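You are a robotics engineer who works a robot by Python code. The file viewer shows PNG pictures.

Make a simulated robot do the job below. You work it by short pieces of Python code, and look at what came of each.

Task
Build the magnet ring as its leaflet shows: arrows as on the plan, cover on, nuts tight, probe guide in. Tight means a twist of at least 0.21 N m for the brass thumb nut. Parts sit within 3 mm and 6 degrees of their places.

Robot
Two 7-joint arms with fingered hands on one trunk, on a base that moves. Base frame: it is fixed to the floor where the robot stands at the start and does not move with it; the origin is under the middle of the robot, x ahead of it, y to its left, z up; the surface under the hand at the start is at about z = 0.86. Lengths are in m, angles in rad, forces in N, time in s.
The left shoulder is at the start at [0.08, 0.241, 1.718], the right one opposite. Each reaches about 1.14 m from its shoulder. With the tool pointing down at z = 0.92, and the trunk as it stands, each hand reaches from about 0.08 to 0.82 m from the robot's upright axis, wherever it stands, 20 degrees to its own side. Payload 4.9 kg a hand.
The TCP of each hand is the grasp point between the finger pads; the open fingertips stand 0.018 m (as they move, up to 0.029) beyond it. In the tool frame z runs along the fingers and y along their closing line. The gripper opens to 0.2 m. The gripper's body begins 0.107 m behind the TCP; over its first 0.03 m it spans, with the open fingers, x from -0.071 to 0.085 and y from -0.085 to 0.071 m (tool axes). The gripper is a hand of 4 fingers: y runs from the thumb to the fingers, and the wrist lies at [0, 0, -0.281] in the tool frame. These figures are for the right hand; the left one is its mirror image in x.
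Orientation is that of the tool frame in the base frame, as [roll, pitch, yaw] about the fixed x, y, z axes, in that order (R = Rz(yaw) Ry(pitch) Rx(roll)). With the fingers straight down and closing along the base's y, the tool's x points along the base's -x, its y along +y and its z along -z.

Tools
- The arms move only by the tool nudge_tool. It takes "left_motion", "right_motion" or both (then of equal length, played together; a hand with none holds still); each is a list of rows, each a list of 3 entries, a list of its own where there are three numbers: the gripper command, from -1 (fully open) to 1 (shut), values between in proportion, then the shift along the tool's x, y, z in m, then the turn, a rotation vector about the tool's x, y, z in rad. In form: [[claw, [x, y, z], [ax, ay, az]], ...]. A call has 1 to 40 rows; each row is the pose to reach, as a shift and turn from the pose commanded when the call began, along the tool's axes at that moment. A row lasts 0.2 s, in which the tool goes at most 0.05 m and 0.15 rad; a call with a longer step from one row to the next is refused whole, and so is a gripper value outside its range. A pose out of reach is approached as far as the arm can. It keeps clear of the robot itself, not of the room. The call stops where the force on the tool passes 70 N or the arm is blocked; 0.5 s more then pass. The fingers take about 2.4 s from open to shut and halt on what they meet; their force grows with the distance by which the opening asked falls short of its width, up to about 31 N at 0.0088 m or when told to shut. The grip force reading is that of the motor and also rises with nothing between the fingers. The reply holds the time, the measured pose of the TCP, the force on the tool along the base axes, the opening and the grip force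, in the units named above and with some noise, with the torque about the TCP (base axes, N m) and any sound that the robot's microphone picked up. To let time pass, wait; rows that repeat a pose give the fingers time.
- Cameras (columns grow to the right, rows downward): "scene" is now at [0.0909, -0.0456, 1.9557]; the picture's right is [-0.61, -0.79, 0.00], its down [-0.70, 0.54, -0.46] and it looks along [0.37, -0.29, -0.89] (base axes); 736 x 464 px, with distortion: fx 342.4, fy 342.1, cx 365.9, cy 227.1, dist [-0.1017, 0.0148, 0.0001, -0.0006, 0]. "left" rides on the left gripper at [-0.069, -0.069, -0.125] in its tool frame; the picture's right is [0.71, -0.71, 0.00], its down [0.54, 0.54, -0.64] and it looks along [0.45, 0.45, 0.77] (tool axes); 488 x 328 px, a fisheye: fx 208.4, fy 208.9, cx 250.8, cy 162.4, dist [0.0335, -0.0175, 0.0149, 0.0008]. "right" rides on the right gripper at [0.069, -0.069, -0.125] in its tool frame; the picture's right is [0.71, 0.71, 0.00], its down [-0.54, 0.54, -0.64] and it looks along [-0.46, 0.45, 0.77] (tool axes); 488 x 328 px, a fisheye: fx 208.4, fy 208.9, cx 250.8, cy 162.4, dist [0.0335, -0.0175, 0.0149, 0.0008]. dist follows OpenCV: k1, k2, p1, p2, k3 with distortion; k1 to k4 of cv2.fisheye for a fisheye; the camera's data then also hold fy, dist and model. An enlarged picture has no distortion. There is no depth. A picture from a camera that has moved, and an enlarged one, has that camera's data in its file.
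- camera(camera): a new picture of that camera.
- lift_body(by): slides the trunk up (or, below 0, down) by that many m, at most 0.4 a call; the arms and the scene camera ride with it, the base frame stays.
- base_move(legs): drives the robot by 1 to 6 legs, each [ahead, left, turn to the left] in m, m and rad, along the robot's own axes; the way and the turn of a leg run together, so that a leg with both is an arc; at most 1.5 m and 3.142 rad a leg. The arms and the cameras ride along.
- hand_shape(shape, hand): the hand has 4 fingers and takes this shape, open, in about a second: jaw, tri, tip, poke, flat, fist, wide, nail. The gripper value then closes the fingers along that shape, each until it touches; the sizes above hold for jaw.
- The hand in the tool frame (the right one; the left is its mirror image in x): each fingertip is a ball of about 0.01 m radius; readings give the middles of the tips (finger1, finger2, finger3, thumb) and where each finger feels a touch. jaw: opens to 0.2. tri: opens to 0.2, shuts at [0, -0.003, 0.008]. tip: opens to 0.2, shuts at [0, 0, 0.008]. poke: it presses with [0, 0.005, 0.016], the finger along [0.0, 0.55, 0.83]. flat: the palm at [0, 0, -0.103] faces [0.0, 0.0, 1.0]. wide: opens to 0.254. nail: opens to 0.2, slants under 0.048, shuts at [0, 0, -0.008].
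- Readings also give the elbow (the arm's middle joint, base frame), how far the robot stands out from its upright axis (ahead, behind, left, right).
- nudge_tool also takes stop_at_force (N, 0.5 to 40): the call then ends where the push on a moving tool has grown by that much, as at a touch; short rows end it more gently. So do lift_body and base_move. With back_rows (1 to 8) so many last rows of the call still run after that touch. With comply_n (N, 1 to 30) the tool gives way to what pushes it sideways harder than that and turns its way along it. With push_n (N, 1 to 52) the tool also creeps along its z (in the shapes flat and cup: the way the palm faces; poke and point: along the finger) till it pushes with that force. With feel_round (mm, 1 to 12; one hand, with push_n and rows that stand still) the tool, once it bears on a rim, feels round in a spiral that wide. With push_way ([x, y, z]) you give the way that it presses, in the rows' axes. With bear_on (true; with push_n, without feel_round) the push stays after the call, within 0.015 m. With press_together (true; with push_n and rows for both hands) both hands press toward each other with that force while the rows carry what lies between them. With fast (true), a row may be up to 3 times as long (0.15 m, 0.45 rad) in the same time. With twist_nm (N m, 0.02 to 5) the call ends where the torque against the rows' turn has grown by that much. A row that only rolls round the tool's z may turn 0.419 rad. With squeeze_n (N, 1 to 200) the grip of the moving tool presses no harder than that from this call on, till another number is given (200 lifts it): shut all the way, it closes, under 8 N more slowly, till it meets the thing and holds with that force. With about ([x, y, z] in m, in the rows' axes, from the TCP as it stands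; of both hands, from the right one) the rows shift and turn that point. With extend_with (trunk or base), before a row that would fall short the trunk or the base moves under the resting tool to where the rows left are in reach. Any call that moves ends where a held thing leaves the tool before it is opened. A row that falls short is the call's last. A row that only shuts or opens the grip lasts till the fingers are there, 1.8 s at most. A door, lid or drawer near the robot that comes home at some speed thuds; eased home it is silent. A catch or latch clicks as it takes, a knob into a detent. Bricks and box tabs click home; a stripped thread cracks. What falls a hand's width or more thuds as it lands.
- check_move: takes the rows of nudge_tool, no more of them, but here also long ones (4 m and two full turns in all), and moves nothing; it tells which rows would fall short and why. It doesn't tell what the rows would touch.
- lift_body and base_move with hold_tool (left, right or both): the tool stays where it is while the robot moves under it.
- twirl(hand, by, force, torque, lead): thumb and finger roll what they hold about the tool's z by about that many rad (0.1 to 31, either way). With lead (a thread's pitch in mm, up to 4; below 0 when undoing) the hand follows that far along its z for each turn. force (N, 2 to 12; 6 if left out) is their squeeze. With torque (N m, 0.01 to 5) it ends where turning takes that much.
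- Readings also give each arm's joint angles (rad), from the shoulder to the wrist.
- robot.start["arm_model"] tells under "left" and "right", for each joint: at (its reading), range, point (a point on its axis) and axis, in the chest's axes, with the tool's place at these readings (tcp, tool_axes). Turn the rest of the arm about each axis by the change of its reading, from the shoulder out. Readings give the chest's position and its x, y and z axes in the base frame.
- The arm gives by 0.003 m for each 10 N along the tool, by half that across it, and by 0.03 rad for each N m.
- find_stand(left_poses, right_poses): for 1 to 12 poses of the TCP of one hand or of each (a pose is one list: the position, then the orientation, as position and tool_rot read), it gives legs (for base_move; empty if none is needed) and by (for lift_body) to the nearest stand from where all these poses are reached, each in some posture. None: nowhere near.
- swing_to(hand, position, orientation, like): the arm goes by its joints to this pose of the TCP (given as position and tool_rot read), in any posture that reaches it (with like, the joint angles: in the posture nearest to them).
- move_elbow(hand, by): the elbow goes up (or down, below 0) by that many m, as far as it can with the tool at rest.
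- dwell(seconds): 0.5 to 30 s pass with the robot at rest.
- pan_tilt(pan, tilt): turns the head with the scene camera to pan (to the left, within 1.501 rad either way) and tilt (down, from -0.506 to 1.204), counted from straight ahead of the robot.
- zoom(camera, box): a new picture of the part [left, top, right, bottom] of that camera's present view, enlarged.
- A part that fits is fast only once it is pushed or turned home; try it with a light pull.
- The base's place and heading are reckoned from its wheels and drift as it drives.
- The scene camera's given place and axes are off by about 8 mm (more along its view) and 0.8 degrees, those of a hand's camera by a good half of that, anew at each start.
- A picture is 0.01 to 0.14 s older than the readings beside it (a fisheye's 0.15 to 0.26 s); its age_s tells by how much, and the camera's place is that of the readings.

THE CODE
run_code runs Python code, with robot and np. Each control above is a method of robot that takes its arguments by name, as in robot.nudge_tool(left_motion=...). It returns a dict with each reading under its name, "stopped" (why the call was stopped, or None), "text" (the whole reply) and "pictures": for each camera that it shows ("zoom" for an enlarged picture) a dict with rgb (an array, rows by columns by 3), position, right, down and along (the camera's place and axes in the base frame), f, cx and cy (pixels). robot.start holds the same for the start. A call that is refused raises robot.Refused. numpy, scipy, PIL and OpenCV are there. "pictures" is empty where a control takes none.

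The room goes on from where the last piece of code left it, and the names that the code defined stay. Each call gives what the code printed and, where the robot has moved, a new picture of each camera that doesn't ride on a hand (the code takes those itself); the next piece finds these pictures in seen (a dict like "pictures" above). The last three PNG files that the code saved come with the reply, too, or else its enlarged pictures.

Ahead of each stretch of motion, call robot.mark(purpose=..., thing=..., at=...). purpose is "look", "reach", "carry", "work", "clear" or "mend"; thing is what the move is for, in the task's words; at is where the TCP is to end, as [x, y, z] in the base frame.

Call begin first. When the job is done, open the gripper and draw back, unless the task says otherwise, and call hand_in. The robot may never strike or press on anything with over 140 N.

Request:
begin()

```text
The code runs in /workdir/runs/start0.
t: 0.0
left_position: [0.6214, 0.139, 1.1548]
left_tool_rot: [3.14, -0.001, -3.141]
left_force: [-0.2, 0.6, 1.0]
left_moment: [-0.01, 0.03, 0.02]
left_width: 0.2
left_grip_force: 0.1
left_shape: jaw
left_fingertips: [[-0.1099, 0.0002, 0.0081], [0.0, 0.11, 0.0082], [0.1092, 0.0005, 0.008], [0.0002, -0.1099, 0.008]]
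left_joint angles: [-0.211, 0.264, 0.035, 1.751, -0.01, -2.012, 1.744]
left_elbow: [0.2333, 0.2121, 1.2953]
right_position: [0.4608, -0.3651, 1.1583]
right_tool_rot: [3.139, 0.0, -3.141]
right_force: [0.4, 0.4, 0.1]
right_moment: [0.01, 0.04, 0.0]
right_width: 0.1999
right_grip_force: 0.1
right_shape: jaw
right_fingertips: [[0.1092, -0.0005, 0.0078], [-0.0001, 0.1085, 0.0078], [-0.1096, 0.0007, 0.0076], [0.0, -0.11, 0.0083]]
right_joint angles: [-1.443, -0.719, 1.253, 2.147, 0.698, -1.808, -1.091]
right_elbow: [0.0823, -0.528, 1.3715]
trunk travel left (down, up): [-0.736, 0.104]
robot x, y, heading: [0.0027, 0.0004, -0.002]
stands out: [0.743, 0.3, 0.331, 0.621]
chest position: [0.0045, -0.0024, 1.7175]
chest axes: [[1.0, 0.0, -0.003], [0.0, 1.0, 0.0014], [0.003, -0.0014, 1.0]]
head pan, tilt: [-0.661, 1.084]
at 0 s; pictures: scene
```

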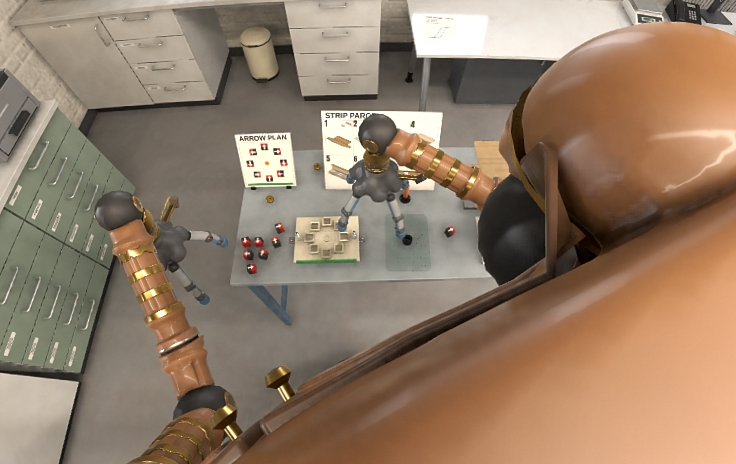

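```python
from PIL import Image
import cv2, json
print(robot.start.keys())
p=robot.start['pictures']['scene']
print({k:v for k,v in p.items() if k!='rgb'})
def save(pic,name,scale=1):
    im=Image.fromarray(np.asarray(pic['rgb']).astype(np.uint8))
    if scale!=1: im=im.resize((int(im.width*scale),int(im.height*scale)),Image.LANCZOS)
    im.save(name)
r=robot.zoom(camera='scene',box=[225,120,315,200]); z1=r['pictures']['zoom']; save(z1,'a.png'); print({k:v for k,v in z1.items() if k!='rgb'}, z1['rgb'].shape)
r=robot.zoom(camera='scene',box=[310,100,450,200]); z2=r['pictures']['zoom']; save(z2,'b.png')
r=robot.zoom(camera='scene',box=[230,185,370,285]); z3=r['pictures']['zoom']; save(z3,'c.png')
print(robot.start['arm_model'])
```

```text
dict_keys(['stopped', 'text', 't', 'left_position', 'left_tool_rot', 'left_force', 'left_moment', 'left_width', 'left_grip_force', 'left_shape', 'left_fingertips', 'left_joint angles', 'left_elbow', 'right_position', 'right_tool_rot', 'right_force', 'right_moment', 'right_width', 'right_grip_force', 'right_shape', 'right_fingertips', 'right_joint angles', 'right_elbow', 'trunk travel left (down, up)', 'robot x, y, heading', 'stands out', 'chest position', 'chest axes', 'head pan, tilt', 'pictures', 'arm_model'])
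{'position': array([ 0.0909, -0.0456,  1.9557]), 'right': array([-6.141e-01, -7.892e-01,  7.000e-04]), 'down': array([-0.6991,  0.5436, -0.4644]), 'along': array([ 0.3661, -0.2857, -0.8856]), 'f': 342.4, 'cx': 365.9, 'cy': 227.1, 'fy': 342.1, 'dist': array([-1.017e-01,  1.480e-02,  1.000e-04, -6.000e-04,  0.000e+00]), 'model': 'radial', 'age_s': 0.122}
{'position': array([ 0.0909, -0.0456,  1.9557]), 'right': array([-6.141e-01, -7.892e-01,  7.000e-04]), 'down': array([-0.6991,  0.5436, -0.4644]), 'along': array([ 0.3661, -0.2857, -0.8856]), 'f': 1900.4, 'cx': 911.2, 'cy': 611.3, 'age_s': 0.122} (461, 736, 3)
{'left': {'at': [-0.21066, 0.26389, 0.03456, 1.75144, -0.00977, -2.01306, 1.74393], 'range': [[-1.8675, 1.8675], [-1.15192, 2.16421], [-2.56563, 2.56563], [0.03491, 2.56563], [-2.86234, 2.86234], [-2.00713, 2.00713], [-3.00197, 3.00197]], 'point': [[0.0744, 0.2436, 0.1103], [0.0748, 0.2434, 0.0], [0.1094, 0.2359, -0.1294], [0.2295, 0.2115, -0.4204], [0.3644, 0.1875, -0.4005], [0.6137, 0.144, -0.279], [0.614, 0.1439, -0.349]], 'axis': [[-0.003, 0.0014, 1.0], [-0.2091, -0.9779, 0.0008], [-0.2581, 0.056, 0.9645], [-0.1764, -0.9843, 0.0099], [-0.8881, 0.1548, -0.4328], [-0.1723, -0.9851, 0.001], [-0.005, 0.0019, 1.0]], 'slides': [False, False, False, False, False, False, False], 'tcp': [0.6151, 0.1435, -0.5597], 'tool_axes': [[-1.0, 0.0, -0.005], [0.0, 1.0, -0.0019], [0.005, -0.0019, -1.0]]}, 'right': {'at': [-1.44321, -0.7189, 1.25384, 2.14588, 0.69866, -1.80868, -1.09013], 'range': [[-1.8675, 1.8675], [-1.15192, 2.16421], [-2.56563, 2.56563], [0.03491, 2.56563], [-2.86234, 2.86234], [-2.00713, 2.00713], [-3.00197, 3.00197]], 'point': [[0.0744, -0.2383, 0.111], [0.0748, -0.2385, 0.0007], [0.0638, -0.3262, -0.1001], [0.0786, -0.5264, -0.3439], [0.2114, -0.4873, -0.343],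 [0.453, -0.3612, -0.2759], [0.4533, -0.3613, -0.3459]], 'axis': [[0.003, -0.0014, -1.0], [0.9919, -0.1273, 0.0032], [-0.0815, -0.6543, -0.7518], [0.2162, -0.748, 0.6275], [0.8607, 0.4494, 0.2391], [0.462, -0.8869, 0.0039], [0.0049, -0.0018, -1.0]], 'slides': [False, False, False, False, False, False, False], 'tcp': [0.4543, -0.3617, -0.5566], 'tool_axes': [[-1.0, 0.0005, -0.0049], [0.0005, 1.0, -0.0018], [0.0049, -0.0018, -1.0]]}}
at 0 s; pictures: a.png, b.png, c.png
```

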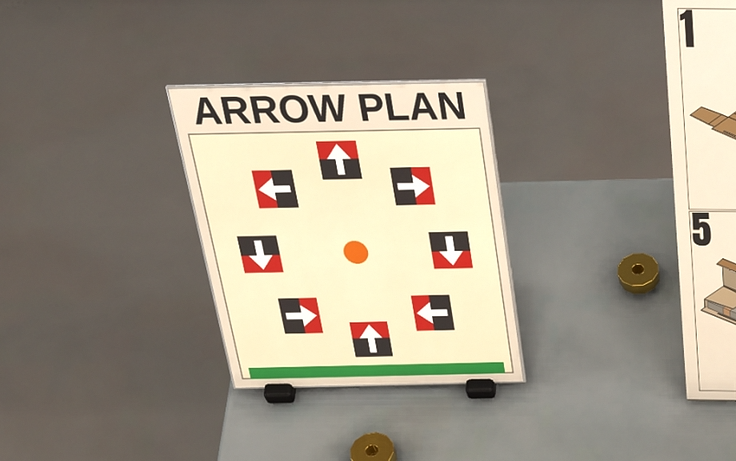

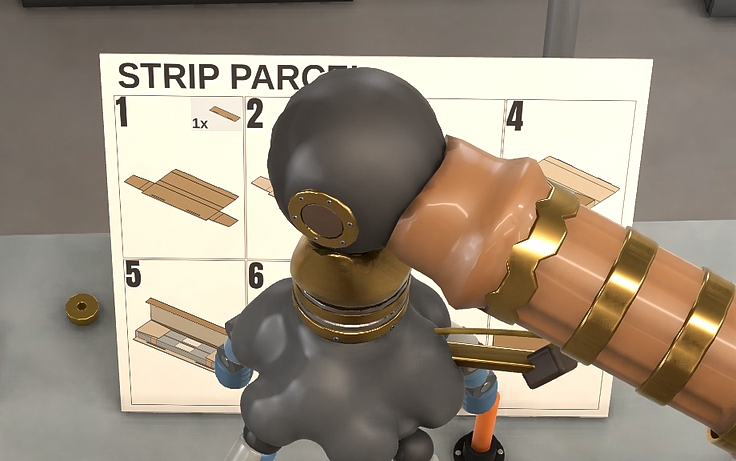

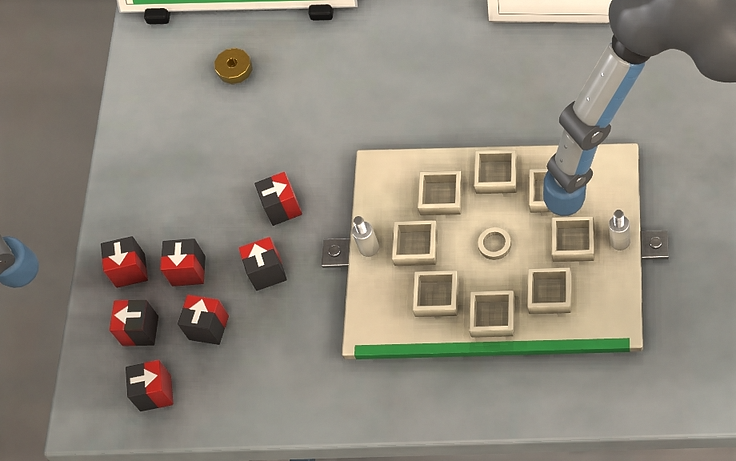

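```python
r=robot.zoom(camera='scene',box=[370,170,510,285]); z4=r['pictures']['zoom']; save(z4,'a.png')
r=robot.zoom(camera='scene',box=[400,0,520,80]); z5=r['pictures']['zoom']; save(z5,'b.png')
r=robot.camera(camera='right'); save(r['pictures']['right'],'c.png',2); print({k:v for k,v in r['pictures']['right'].items() if k!='rgb'})
```

```text
{'position': array([ 0.3915, -0.4353,  1.2835]), 'right': array([-0.7068,  0.7074,  0.0022]), 'down': array([0.5421, 0.5397, 0.644 ]), 'along': array([ 0.4544,  0.4564, -0.765 ]), 'f': 208.4, 'cx': 250.8, 'cy': 162.4, 'fy': 208.9, 'dist': array([ 0.0335, -0.0175,  0.0149,  0.0008]), 'model': 'fisheye', 'age_s': 0.219}
at 0 s; pictures: a.png, b.png, c.png
```

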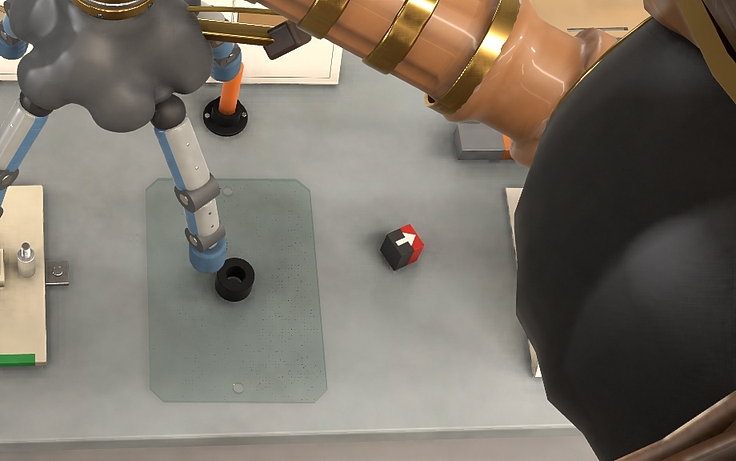

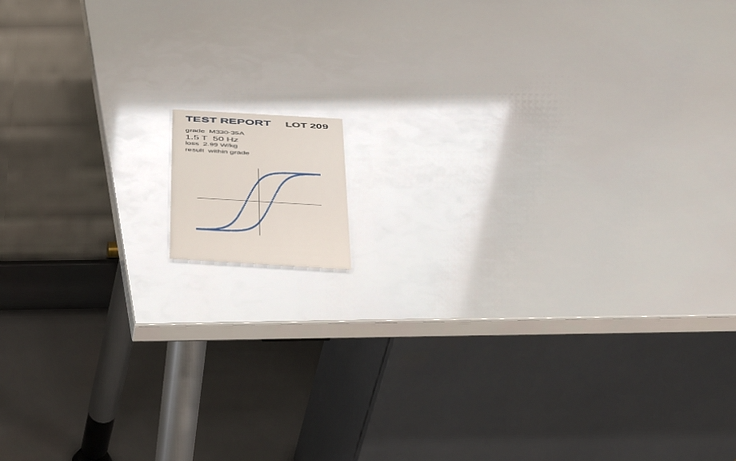

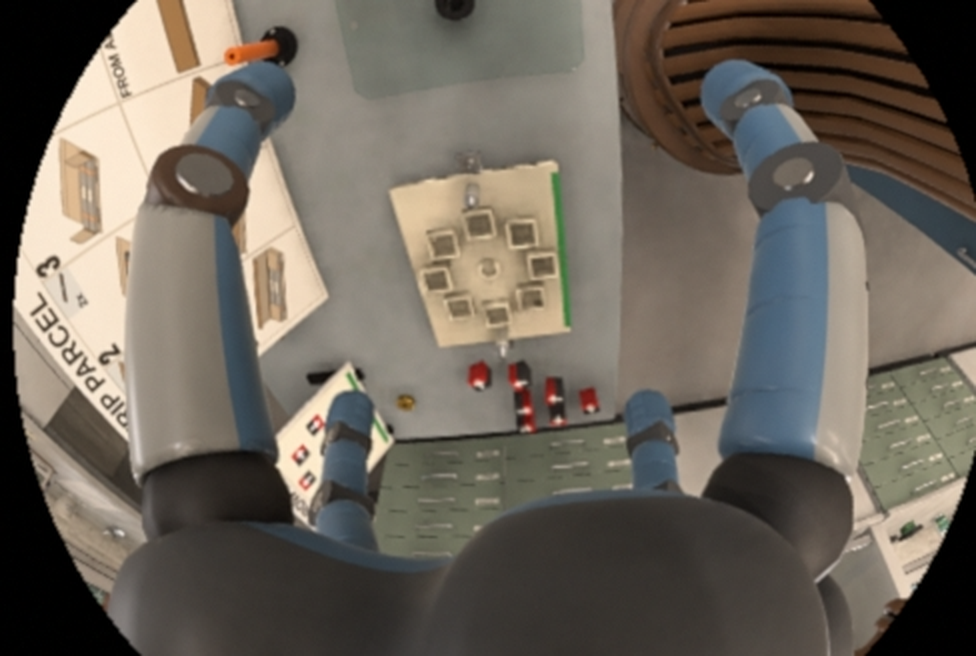

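```python
r=robot.camera(camera='left'); save(r['pictures']['left'],'a.png',2); print({k:v for k,v in r['pictures']['left'].items() if k!='rgb'})
```

```text
{'position': array([0.6905, 0.072 , 1.2797]), 'right': array([-7.074e-01, -7.068e-01,  6.000e-04]), 'down': array([-0.5412,  0.5422,  0.6427]), 'along': array([-0.4547,  0.4543, -0.7661]), 'f': 208.4, 'cx': 250.8, 'cy': 162.4, 'fy': 208.9, 'dist': array([ 0.0335, -0.0175,  0.0149,  0.0008]), 'model': 'fisheye', 'age_s': 0.212}
at 0 s; pictures: a.png
```

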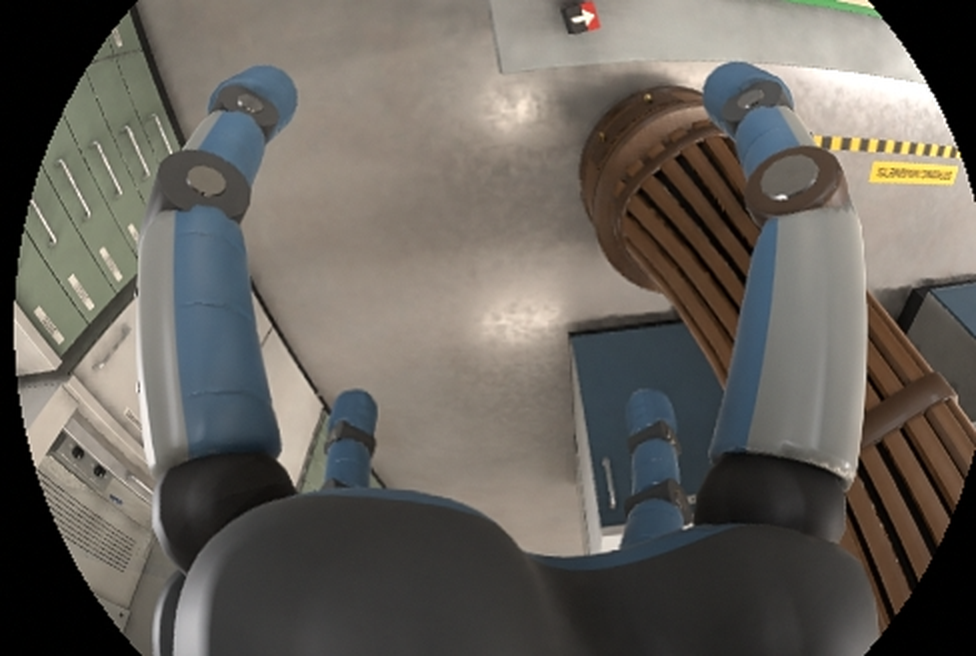

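```python
from scipy.spatial.transform import Rotation as Rot
np.set_printoptions(precision=4,suppress=True,linewidth=150)
def ray(pic,u,v):
    f=pic['f']; fy=pic.get('fy',f); K=np.array([[f,0,pic['cx']],[0,fy,pic['cy']],[0,0,1.]])
    pt=np.array([[[u,v]]],float)
    m=pic.get('model')
    if m=='fisheye': x,y=cv2.fisheye.undistortPoints(pt,K,np.array(pic['dist'],float))[0,0]
    elif m=='radial': x,y=cv2.undistortPointsIter(pt,K,np.array(pic['dist'],float),None,None,(3,100,1e-9))[0,0]
    else: x,y=(u-pic['cx'])/f,(v-pic['cy'])/fy
    d=x*np.array(pic['right'])+y*np.array(pic['down'])+np.array(pic['along'])
    return np.array(pic['position'],float),d/np.linalg.norm(d)
def onz(pic,u,v,z):
    o,d=ray(pic,u,v); return o+d*(z-o[2])/d[2]
def proj(pic,P):
    P=np.atleast_2d(P)-np.array(pic['position']); R=np.array([pic['right'],pic['down'],pic['along']]); Q=P@R.T
    f=pic['f']; fy=pic.get('fy',f); K=np.array([[f,0,pic['cx']],[0,fy,pic['cy']],[0,0,1.]]); m=pic.get('model')
    if m=='fisheye': uv=cv2.fisheye.projectPoints(Q[None].astype(float),np.zeros(3),np.zeros(3),K,np.array(pic['dist'],float))[0][0]
    elif m=='radial': uv=cv2.projectPoints(Q.astype(float),np.zeros(3),np.zeros(3),K,np.array(pic['dist'],float))[0][:,0]
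    else: uv=np.c_[Q[:,0]/Q[:,2]*f+pic['cx'],Q[:,1]/Q[:,2]*fy+pic['cy']]
    return uv
S0=robot.start['pictures']['scene']
for n,uv in dict(tabFL=(231,285),tabFR=(490,280),tabBL=(246,166),tabB=(470,164),ring=(325,238),cover=(407,241),mag8=(450,231),nutA=(269,199),nutB=(317,166),guide=(406,199),sheet=(478,240)).items():
    print(n,onz(S0,*uv,0.86))
print(robot.start['text'])
```

```text
tabFL [0.649  0.0958 0.86  ]
tabFR [ 0.1251 -0.6071  0.86  ]
tabBL [ 1.0632 -0.1874  0.86  ]
tabB [ 0.5128 -0.9108  0.86  ]
ring [ 0.5986 -0.2573  0.86  ]
cover [ 0.4105 -0.4799  0.86  ]
mag8 [ 0.3446 -0.6294  0.86  ]
nutA [ 0.8659 -0.182   0.86  ]
nutB [ 0.8827 -0.4144  0.86  ]
guide [ 0.5455 -0.5927  0.86  ]
sheet [ 0.2559 -0.6843  0.86  ]
t: 0.0
left_position: [0.6214, 0.139, 1.1548]
left_tool_rot: [3.14, -0.001, -3.141]
left_force: [-0.2, 0.6, 1.0]
left_moment: [-0.01, 0.03, 0.02]
left_width: 0.2
left_grip_force: 0.1
left_shape: jaw
left_fingertips: [[-0.1099, 0.0002, 0.0081], [0.0, 0.11, 0.0082], [0.1092, 0.0005, 0.008], [0.0002, -0.1099, 0.008]]
left_joint angles: [-0.211, 0.264, 0.035, 1.751, -0.01, -2.012, 1.744]
left_elbow: [0.2333, 0.2121, 1.2953]
right_position: [0.4608, -0.3651, 1.1583]
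right_tool_rot: [3.139, 0.0, -3.141]
right_force: [0.4, 0.4, 0.1]
right_moment: [0.01, 0.04, 0.0]
right_width: 0.1999
right_grip_force: 0.1
right_shape: jaw
right_fingertips: [[0.1092, -0.0005, 0.0078], [-0.0001, 0.1085, 0.0078], [-0.1096, 0.0007, 0.0076], [0.0, -0.11, 0.0083]]
right_joint angles: [-1.443, -0.719, 1.253, 2.147, 0.698, -1.808, -1.091]
right_elbow: [0.0823, -0.528, 1.3715]
trunk travel left (down, up): [-0.736, 0.104]
robot x, y, heading: [0.0027, 0.0004, -0.002]
stands out: [0.743, 0.3, 0.331, 0.621]
chest position: [0.0045, -0.0024, 1.7175]
chest axes: [[1.0, 0.0, -0.003], [0.0, 1.0, 0.0014], [0.003, -0.0014, 1.0]]
head pan, tilt: [-0.661, 1.084]
at 0 s; pictures: none, as the robot has not moved
```

```python
r=robot.zoom(camera='scene',box=[285,208,371,268]); zb=r['pictures']['zoom']; save(zb,'a.png',2)
r=robot.zoom(camera='scene',box=[225,215,305,280]); zm=r['pictures']['zoom']; save(zm,'b.png',2)
r=robot.zoom(camera='scene',box=[380,180,470,275]); zc=r['pictures']['zoom']; save(zc,'c.png',2)
print(zb['f'],zm['f'],zc['f'])
```

```text
2611.5 2378.4 1641.0
at 0 s; pictures: a.png, b.png, c.png
```

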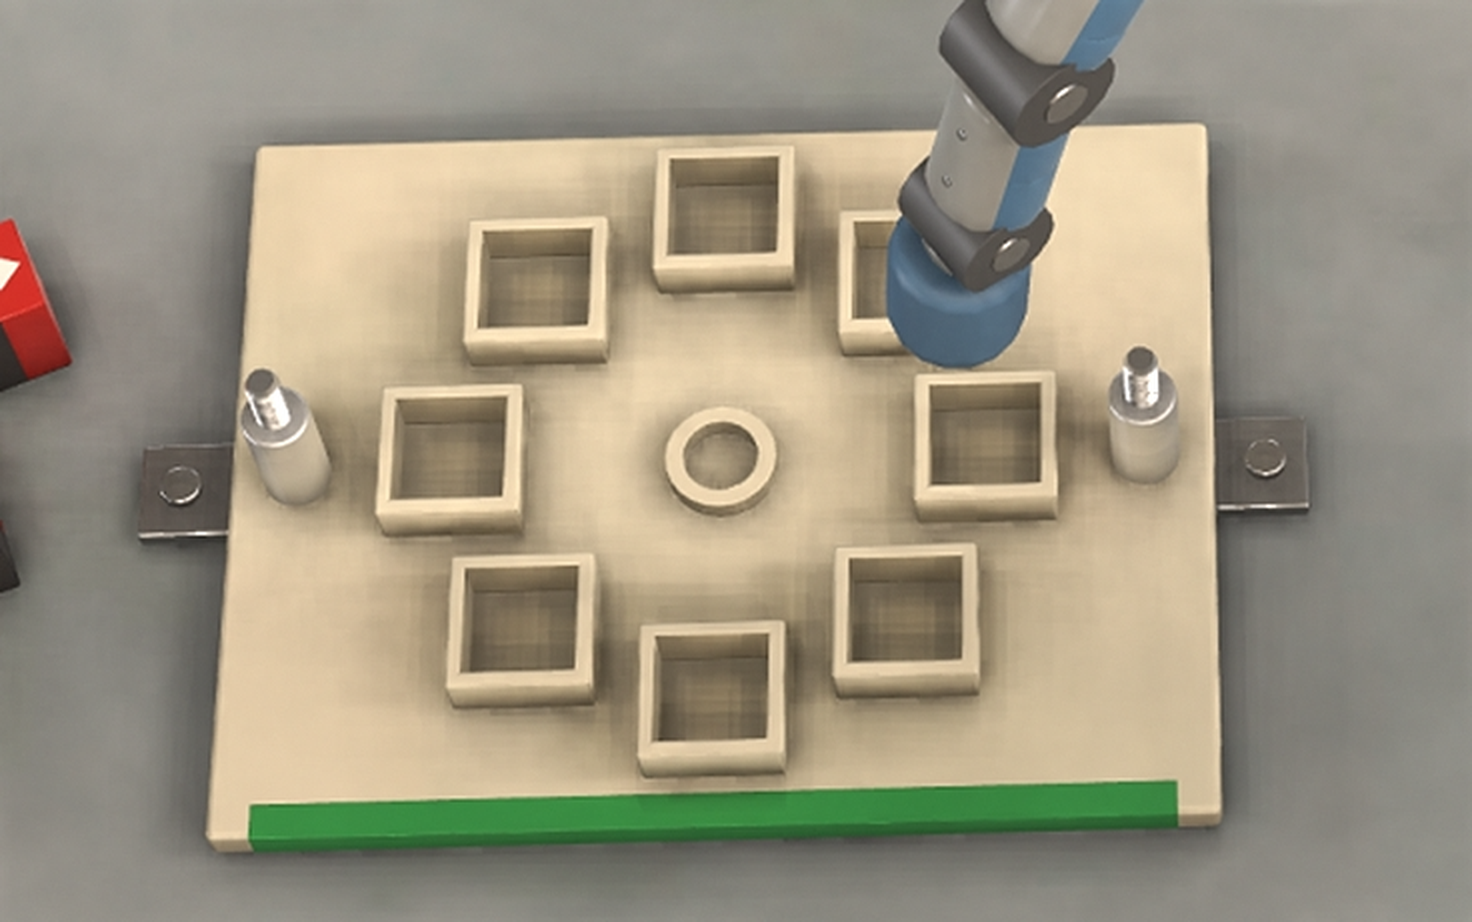

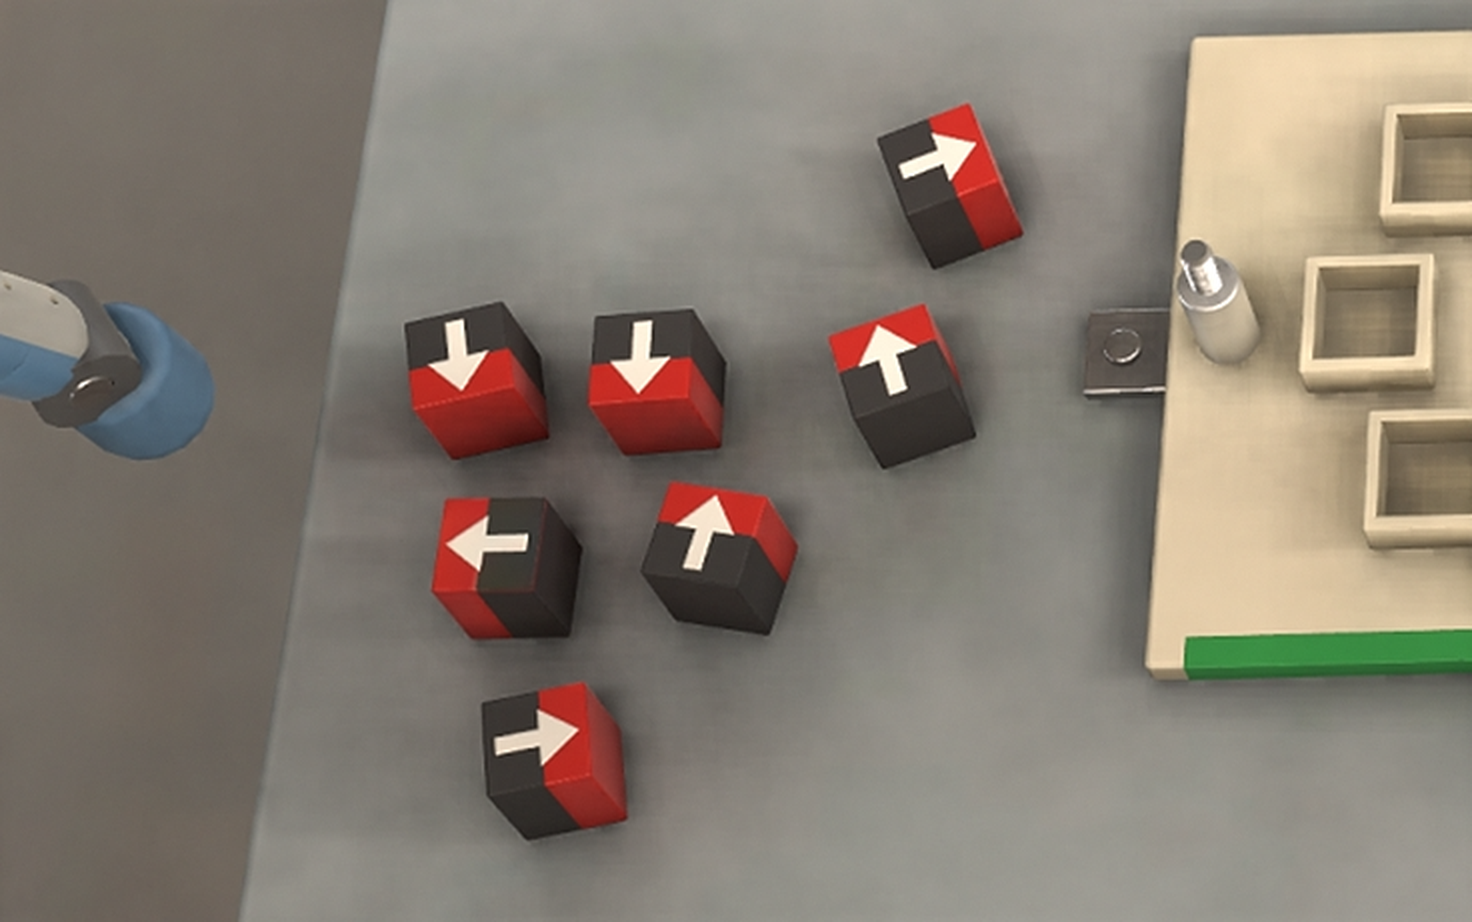

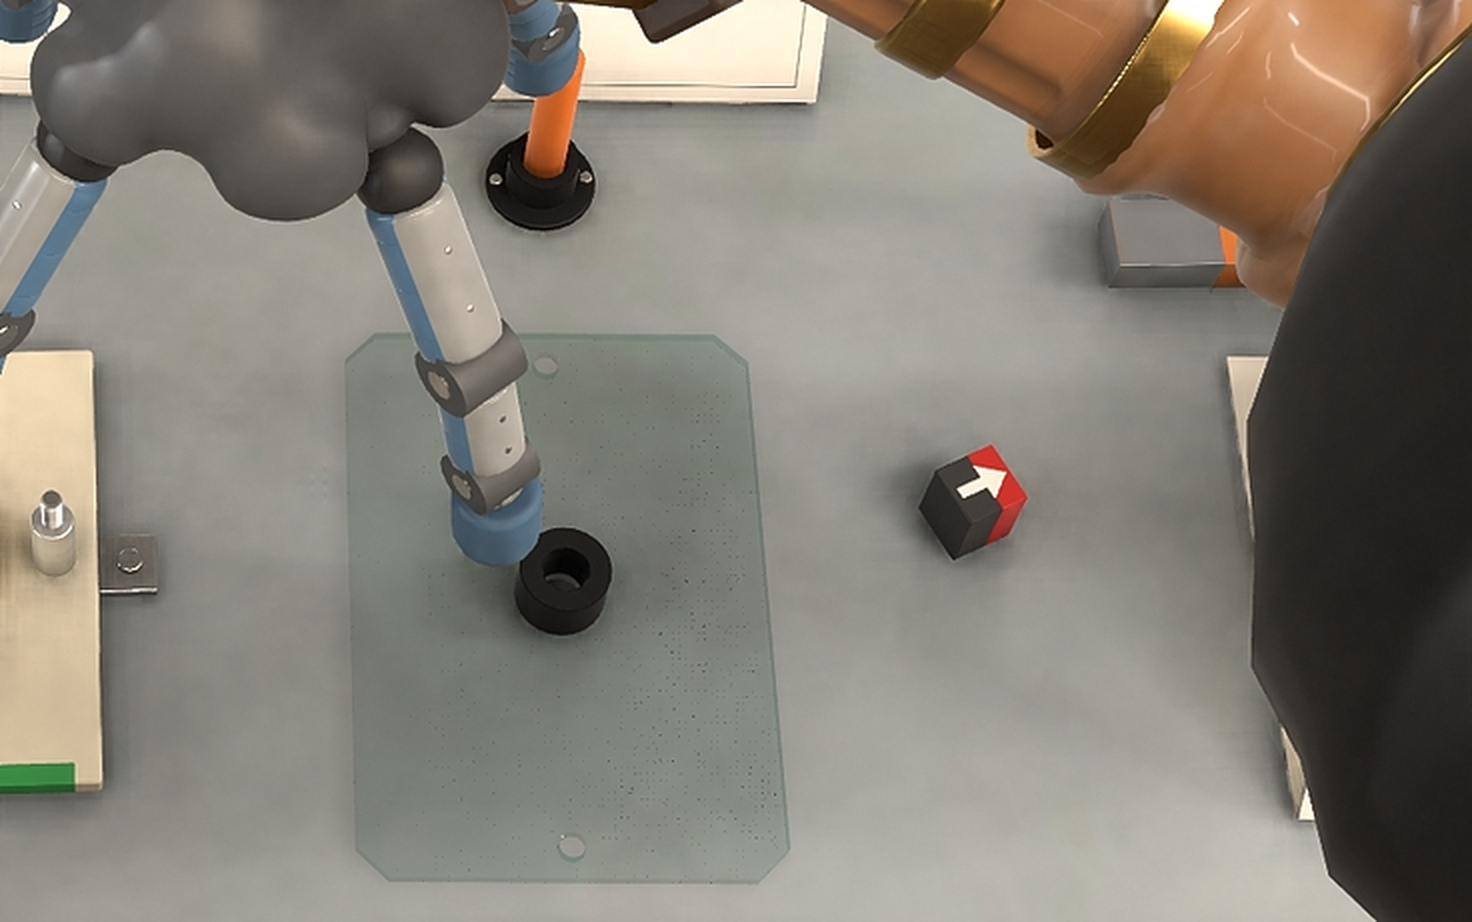

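```python
th0=-0.641
U=np.array([np.cos(th0),np.sin(th0),0]);V=np.array([-np.sin(th0),np.cos(th0),0])
def uv(P): return np.array([P@U,P@V,P[2]])
def q(pic,u,v,z,s=2): return uv(onz(pic,(u+.5)/s-.5,(v+.5)/s-.5,z))
def height(pic,top,bot,zb_,s=2):
    B=onz(pic,(bot[0]+.5)/s-.5,(bot[1]+.5)/s-.5,zb_); o,d=ray(pic,(top[0]+.5)/s-.5,(top[1]+.5)/s-.5)
    t=((B-o)[:2]@d[:2])/(d[:2]@d[:2]); return (o+t*d)[2]-zb_
print('plate thick',height(zb,(1221,808),(1220,825),0.86))
print('pocket h',height(zb,(786,753),(785,772),0.868),height(zb,(522,510),(521,530),0.868))
print('pocket depth',height(zb,(670,160),(672,186),0.868))
print('cube h',height(zm,(515,395),(549,437),0.86),height(zm,(493,795),(528,839),0.86))
print('post h',height(zb,(1143,398),(1146,452),0.868),height(zb,(1140,360),(1146,452),0.868))
for n,pts,z in [('plate',[(258,148),(1206,125),(1221,808),(207,832)],0.868),('pocket in',[(655,636),(770,633),(769,739),(653,742)],0.878),('pocket out',[(641,624),(785,621),(786,753),(638,756)],0.878),('posts',[(262,382),(1140,360)],0.905),('pk centers',[(724,206),(537,276),(450,449),(522,617),(712,688),(906,607),(985,437),(721,455)],0.878)]:
    print(n); print(np.array([q(zb,*p_,z) for p_ in pts]))
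print('cube',np.array([q(zm,*p_,0.885) for p_ in [(482,704),(585,683),(592,775),(488,797)]]))
for p_ in [(460,355),(642,357),(885,358),(938,157),(490,544),(705,535),(537,740)]: print(q(zm,*p_,0.885))
print('cover',np.array([q(zc,*p_,0.864) for p_ in [(546,365),(571,846),(345,360),(748,362),(790,848),(357,848),(375,334),(388,881)]]))
print('hub',q(zc,520,568,0.884),q(zc,612,568,0.884),q(zc,544,568,0.884),q(zc,588,568,0.884),height(zc,(566,608),(563,633),0.864))
```

```text
plate thick 0.01008940968550498
pocket h 0.010316598923676534 0.009624805267489767
pocket depth 0.012299140165851985
cube h 0.02607066435168781 0.029252198282409103
post h 0.02796065550529414 0.046988412178088024
plate
[[0.7147 0.2576 0.868 ]
 [0.7165 0.0314 0.868 ]
 [0.541  0.0298 0.868 ]
 [0.5398 0.256  0.868 ]]
pocket in
[[0.5811 0.1567 0.878 ]
 [0.5813 0.1308 0.878 ]
 [0.5555 0.1303 0.878 ]
 [0.5553 0.1561 0.878 ]]
pocket out
[[0.5841 0.16   0.878 ]
 [0.5842 0.1275 0.878 ]
 [0.552  0.1264 0.878 ]
 [0.552  0.1594 0.878 ]]
posts
[[0.6333 0.2441 0.905 ]
 [0.6349 0.0464 0.905 ]]
pk centers
[[0.6912 0.1447 0.878 ]
 [0.6735 0.1878 0.878 ]
 [0.6289 0.2055 0.878 ]
 [0.5864 0.1869 0.878 ]
 [0.5681 0.1434 0.878 ]
 [0.5871 0.1003 0.878 ]
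 [0.6295 0.0829 0.878 ]
 [0.6261 0.1433 0.878 ]]
cube [[0.5252 0.4109 0.885 ]
 [0.5301 0.3869 0.885 ]
 [0.5066 0.3821 0.885 ]
 [0.5015 0.4061 0.885 ]]
[0.6183 0.4296 0.885 ]
[0.6169 0.3843 0.885 ]
[0.6154 0.3237 0.885 ]
[0.6718 0.3161 0.885 ]
[0.567  0.4149 0.885 ]
[0.5683 0.3627 0.885 ]
[0.5158 0.3964 0.885 ]
cover [[ 0.7093 -0.141   0.864 ]
 [ 0.5144 -0.1354  0.864 ]
 [ 0.713  -0.0645  0.864 ]
 [ 0.7091 -0.2182  0.864 ]
 [ 0.5121 -0.2128  0.864 ]
 [ 0.5152 -0.0597  0.864 ]
 [ 0.7242 -0.0765  0.864 ]
 [ 0.5026 -0.07    0.864 ]]
hub [ 0.6141 -0.1224  0.884 ] [ 0.6135 -0.1558  0.884 ] [ 0.6139 -0.1311  0.884 ] [ 0.6136 -0.1471  0.884 ] 0.02083334350191024
at 0 s; pictures: none, as the robot has not moved
```

```python
def T2B(u,v,z): return u*U+v*V+np.array([0,0,z])
def pose(u,v,z,yaw=0): return list(T2B(u,v,z))+[np.pi,0,float((np.pi+th0+yaw+np.pi)%(2*np.pi)-np.pi)]
L=[pose(.618,.43,.875),pose(.516,.396,.875),pose(.63,.144,.89),pose(.803,.372,.865),pose(.956,.195,.865),pose(.63,.244,.91)]
Rr=[pose(.64,-.30,.875),pose(.614,-.139,.875),pose(.63,.144,.89),pose(.79,-.149,.93)]
r=robot.find_stand(left_poses=L,right_poses=Rr); print(r['text'])
for n,(pic,bl,br,tl,tr) in dict(strip=(z2,(122,411),(609,417),(100,54),(653,59)),plan=(z1,(231,388),(526,382),(166,80),(486,79))).items():
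    BL=onz(pic,*bl,0.862);BR=onz(pic,*br,0.862);w=np.linalg.norm(BL-BR)
    for z in np.arange(.9,1.3,.002):
        TL=onz(pic,*tl,z);TR=onz(pic,*tr,z)
        if np.linalg.norm(TL-TR)<w: break
    print(n,uv(BL),uv(BR),uv(TL),uv(TR),w,np.linalg.norm(TL-BL))
print('nutB',q(z1,638,269,.87,1),q(z1,617,269,.87,1),q(z1,659,269,.87,1),'nutA',q(z3,232,63,.87,1))
r=robot.zoom(camera='scene',box=[295,150,345,185]); save(r['pictures']['zoom'],'a.png')
r=robot.zoom(camera='scene',box=[245,183,295,215]); save(r['pictures']['zoom'],'b.png')
r=robot.zoom(camera='scene',box=[430,120,550,210]); save(r['pictures']['zoom'],'c.png')
```

```text
legs: [[0.3, -0.225, 0.0], [0.0, 0.0, -0.262]]
by: -0.2
strip [0.842  0.1563 0.862 ] [ 0.8276 -0.2591  0.862 ] [0.9908 0.1515 1.118 ] [ 0.9775 -0.2636  1.118 ] 0.4156061235079993 0.2961588092515204
plan [0.8574 0.4727 0.862 ] [0.8584 0.2689 0.862 ] [0.97   0.4735 1.042 ] [0.9668 0.2701 1.042 ] 0.2037867139275861 0.21231404017542924
nutB [0.9484 0.1944 0.87  ] [0.9487 0.2094 0.87  ] [0.9481 0.1795 0.87  ] nutA [0.7987 0.3668 0.87  ]
at 0 s; pictures: scene, a.png, b.png, c.png
```

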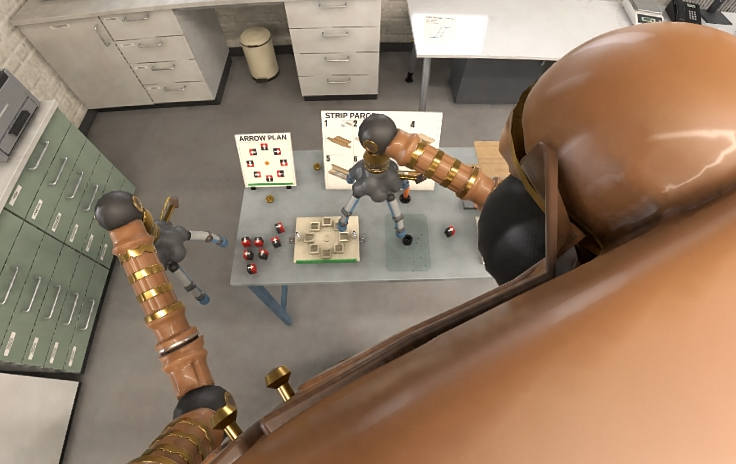

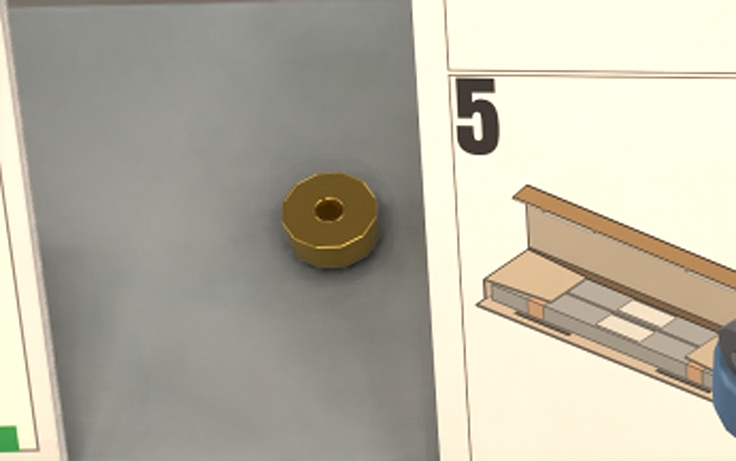

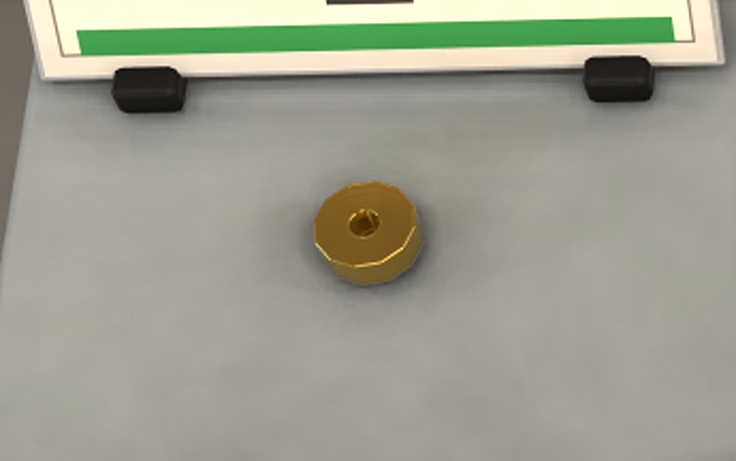

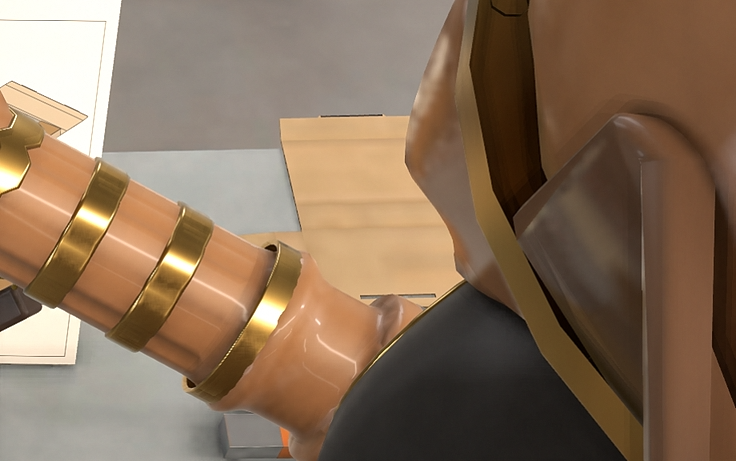

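```python
import pickle
tgt=T2B(0.14,0.05,0)[:2]-np.array([0.0027,0.0004]); dth=th0+0.002
c,s=np.cos(-dth/2),np.sin(-dth/2)
al=np.array([[c,-s],[s,c]])@tgt/np.sinc(dth/2/np.pi); print(al)
robot.mark(purpose='reach',thing='magnet ring parts and leaflet on the table',at=list(map(float,T2B(0.76,0.19,1.155))))
r=robot.base_move(legs=[[float(al[0]),float(al[1]),float(dth)]]); print(r['text'])
r=robot.pan_tilt(pan=0.0,tilt=1.1); print(r['text'])
```

```text
[0.1487 0.002 ]
t: 2.3
left_position: [0.7194, -0.3041, 1.155]
left_tool_rot: [3.14, -0.002, 2.497]
left_force: [-0.3, 0.0, -0.6]
left_moment: [0.0, 0.0, 0.0]
left_width: 0.2
left_grip_force: 0.2
left_shape: jaw
left_fingertips: [[-0.1099, 0.0002, 0.0081], [0.0, 0.11, 0.0082], [0.1092, 0.0005, 0.008], [0.0002, -0.1099, 0.008]]
left_joint angles: [-0.211, 0.264, 0.035, 1.754, -0.01, -2.016, 1.744]
left_elbow: [0.4522, -0.0157, 1.2967]
right_position: [0.2866, -0.6115, 1.1593]
right_tool_rot: [3.14, -0.002, 2.496]
right_force: [0.5, -0.7, 0.3]
right_moment: [-0.01, -0.01, -0.02]
right_width: 0.1999
right_grip_force: 0.0
right_shape: jaw
right_fingertips: [[0.1092, -0.0005, 0.0078], [-0.0001, 0.1085, 0.0078], [-0.1096, 0.0007, 0.0076], [0.0, -0.11, 0.0083]]
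right_joint angles: [-1.442, -0.719, 1.253, 2.147, 0.7, -1.81, -1.089]
right_elbow: [-0.1107, -0.5175, 1.3733]
trunk travel left (down, up): [-0.736, 0.104]
robot x, y, heading: [0.1429, -0.0449, -0.643]
stands out: [0.741, 0.3, 0.332, 0.62]
chest position: [0.1427, -0.0472, 1.7182]
chest axes: [[0.799, -0.6014, -0.0022], [0.6014, 0.799, 0.0009], [0.0012, -0.0021, 1.0]]
head pan, tilt: [-0.661, 1.084]
t: 3.7
left_position: [0.7205, -0.306, 1.1559]
left_tool_rot: [3.14, -0.003, 2.498]
left_force: [-1.0, -0.8, 0.1]
left_moment: [-0.01, -0.03, -0.01]
left_width: 0.2
left_grip_force: 0.0
left_shape: jaw
left_fingertips: [[-0.1099, 0.0002, 0.0081], [0.0, 0.11, 0.0082], [0.1092, 0.0005, 0.008], [0.0002, -0.1099, 0.008]]
left_joint angles: [-0.211, 0.264, 0.035, 1.754, -0.01, -2.016, 1.744]
left_elbow: [0.4522, -0.0157, 1.2967]
right_position: [0.2891, -0.6132, 1.1577]
right_tool_rot: [3.14, -0.002, 2.496]
right_force: [-1.2, 0.2, 0.2]
right_moment: [0.03, -0.01, -0.03]
right_width: 0.1999
right_grip_force: 0.1
right_shape: jaw
right_fingertips: [[0.1092, -0.0005, 0.0078], [-0.0001, 0.1085, 0.0078], [-0.1096, 0.0007, 0.0076], [0.0, -0.11, 0.0083]]
right_joint angles: [-1.442, -0.719, 1.253, 2.147, 0.7, -1.81, -1.091]
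right_elbow: [-0.1092, -0.516, 1.3739]
trunk travel left (down, up): [-0.736, 0.104]
robot x, y, heading: [0.143, -0.0449, -0.641]
stands out: [0.742, 0.3, 0.331, 0.621]
chest position: [0.1424, -0.0498, 1.7179]
chest axes: [[0.7993, -0.601, -0.003], [0.601, 0.7993, 0.0014], [0.0015, -0.0029, 1.0]]
head pan, tilt: [-0.002, 1.1]
at 4 s; pictures: scene
```

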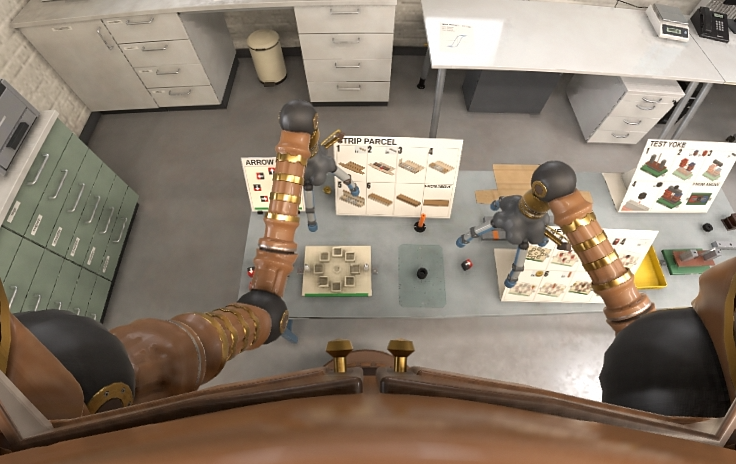

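```python
S1=seen['scene']
r=robot.zoom(camera='scene',box=[490,220,665,310]); save(r['pictures']['zoom'],'a.png',2); zl=r['pictures']['zoom']
r=robot.zoom(camera='scene',box=[590,130,736,300]); save(r['pictures']['zoom'],'b.png',2)
r=robot.zoom(camera='scene',box=[400,150,560,290]); save(r['pictures']['zoom'],'c.png',2); zg=r['pictures']['zoom']
```

```text
at 4 s; pictures: a.png, b.png, c.png
```

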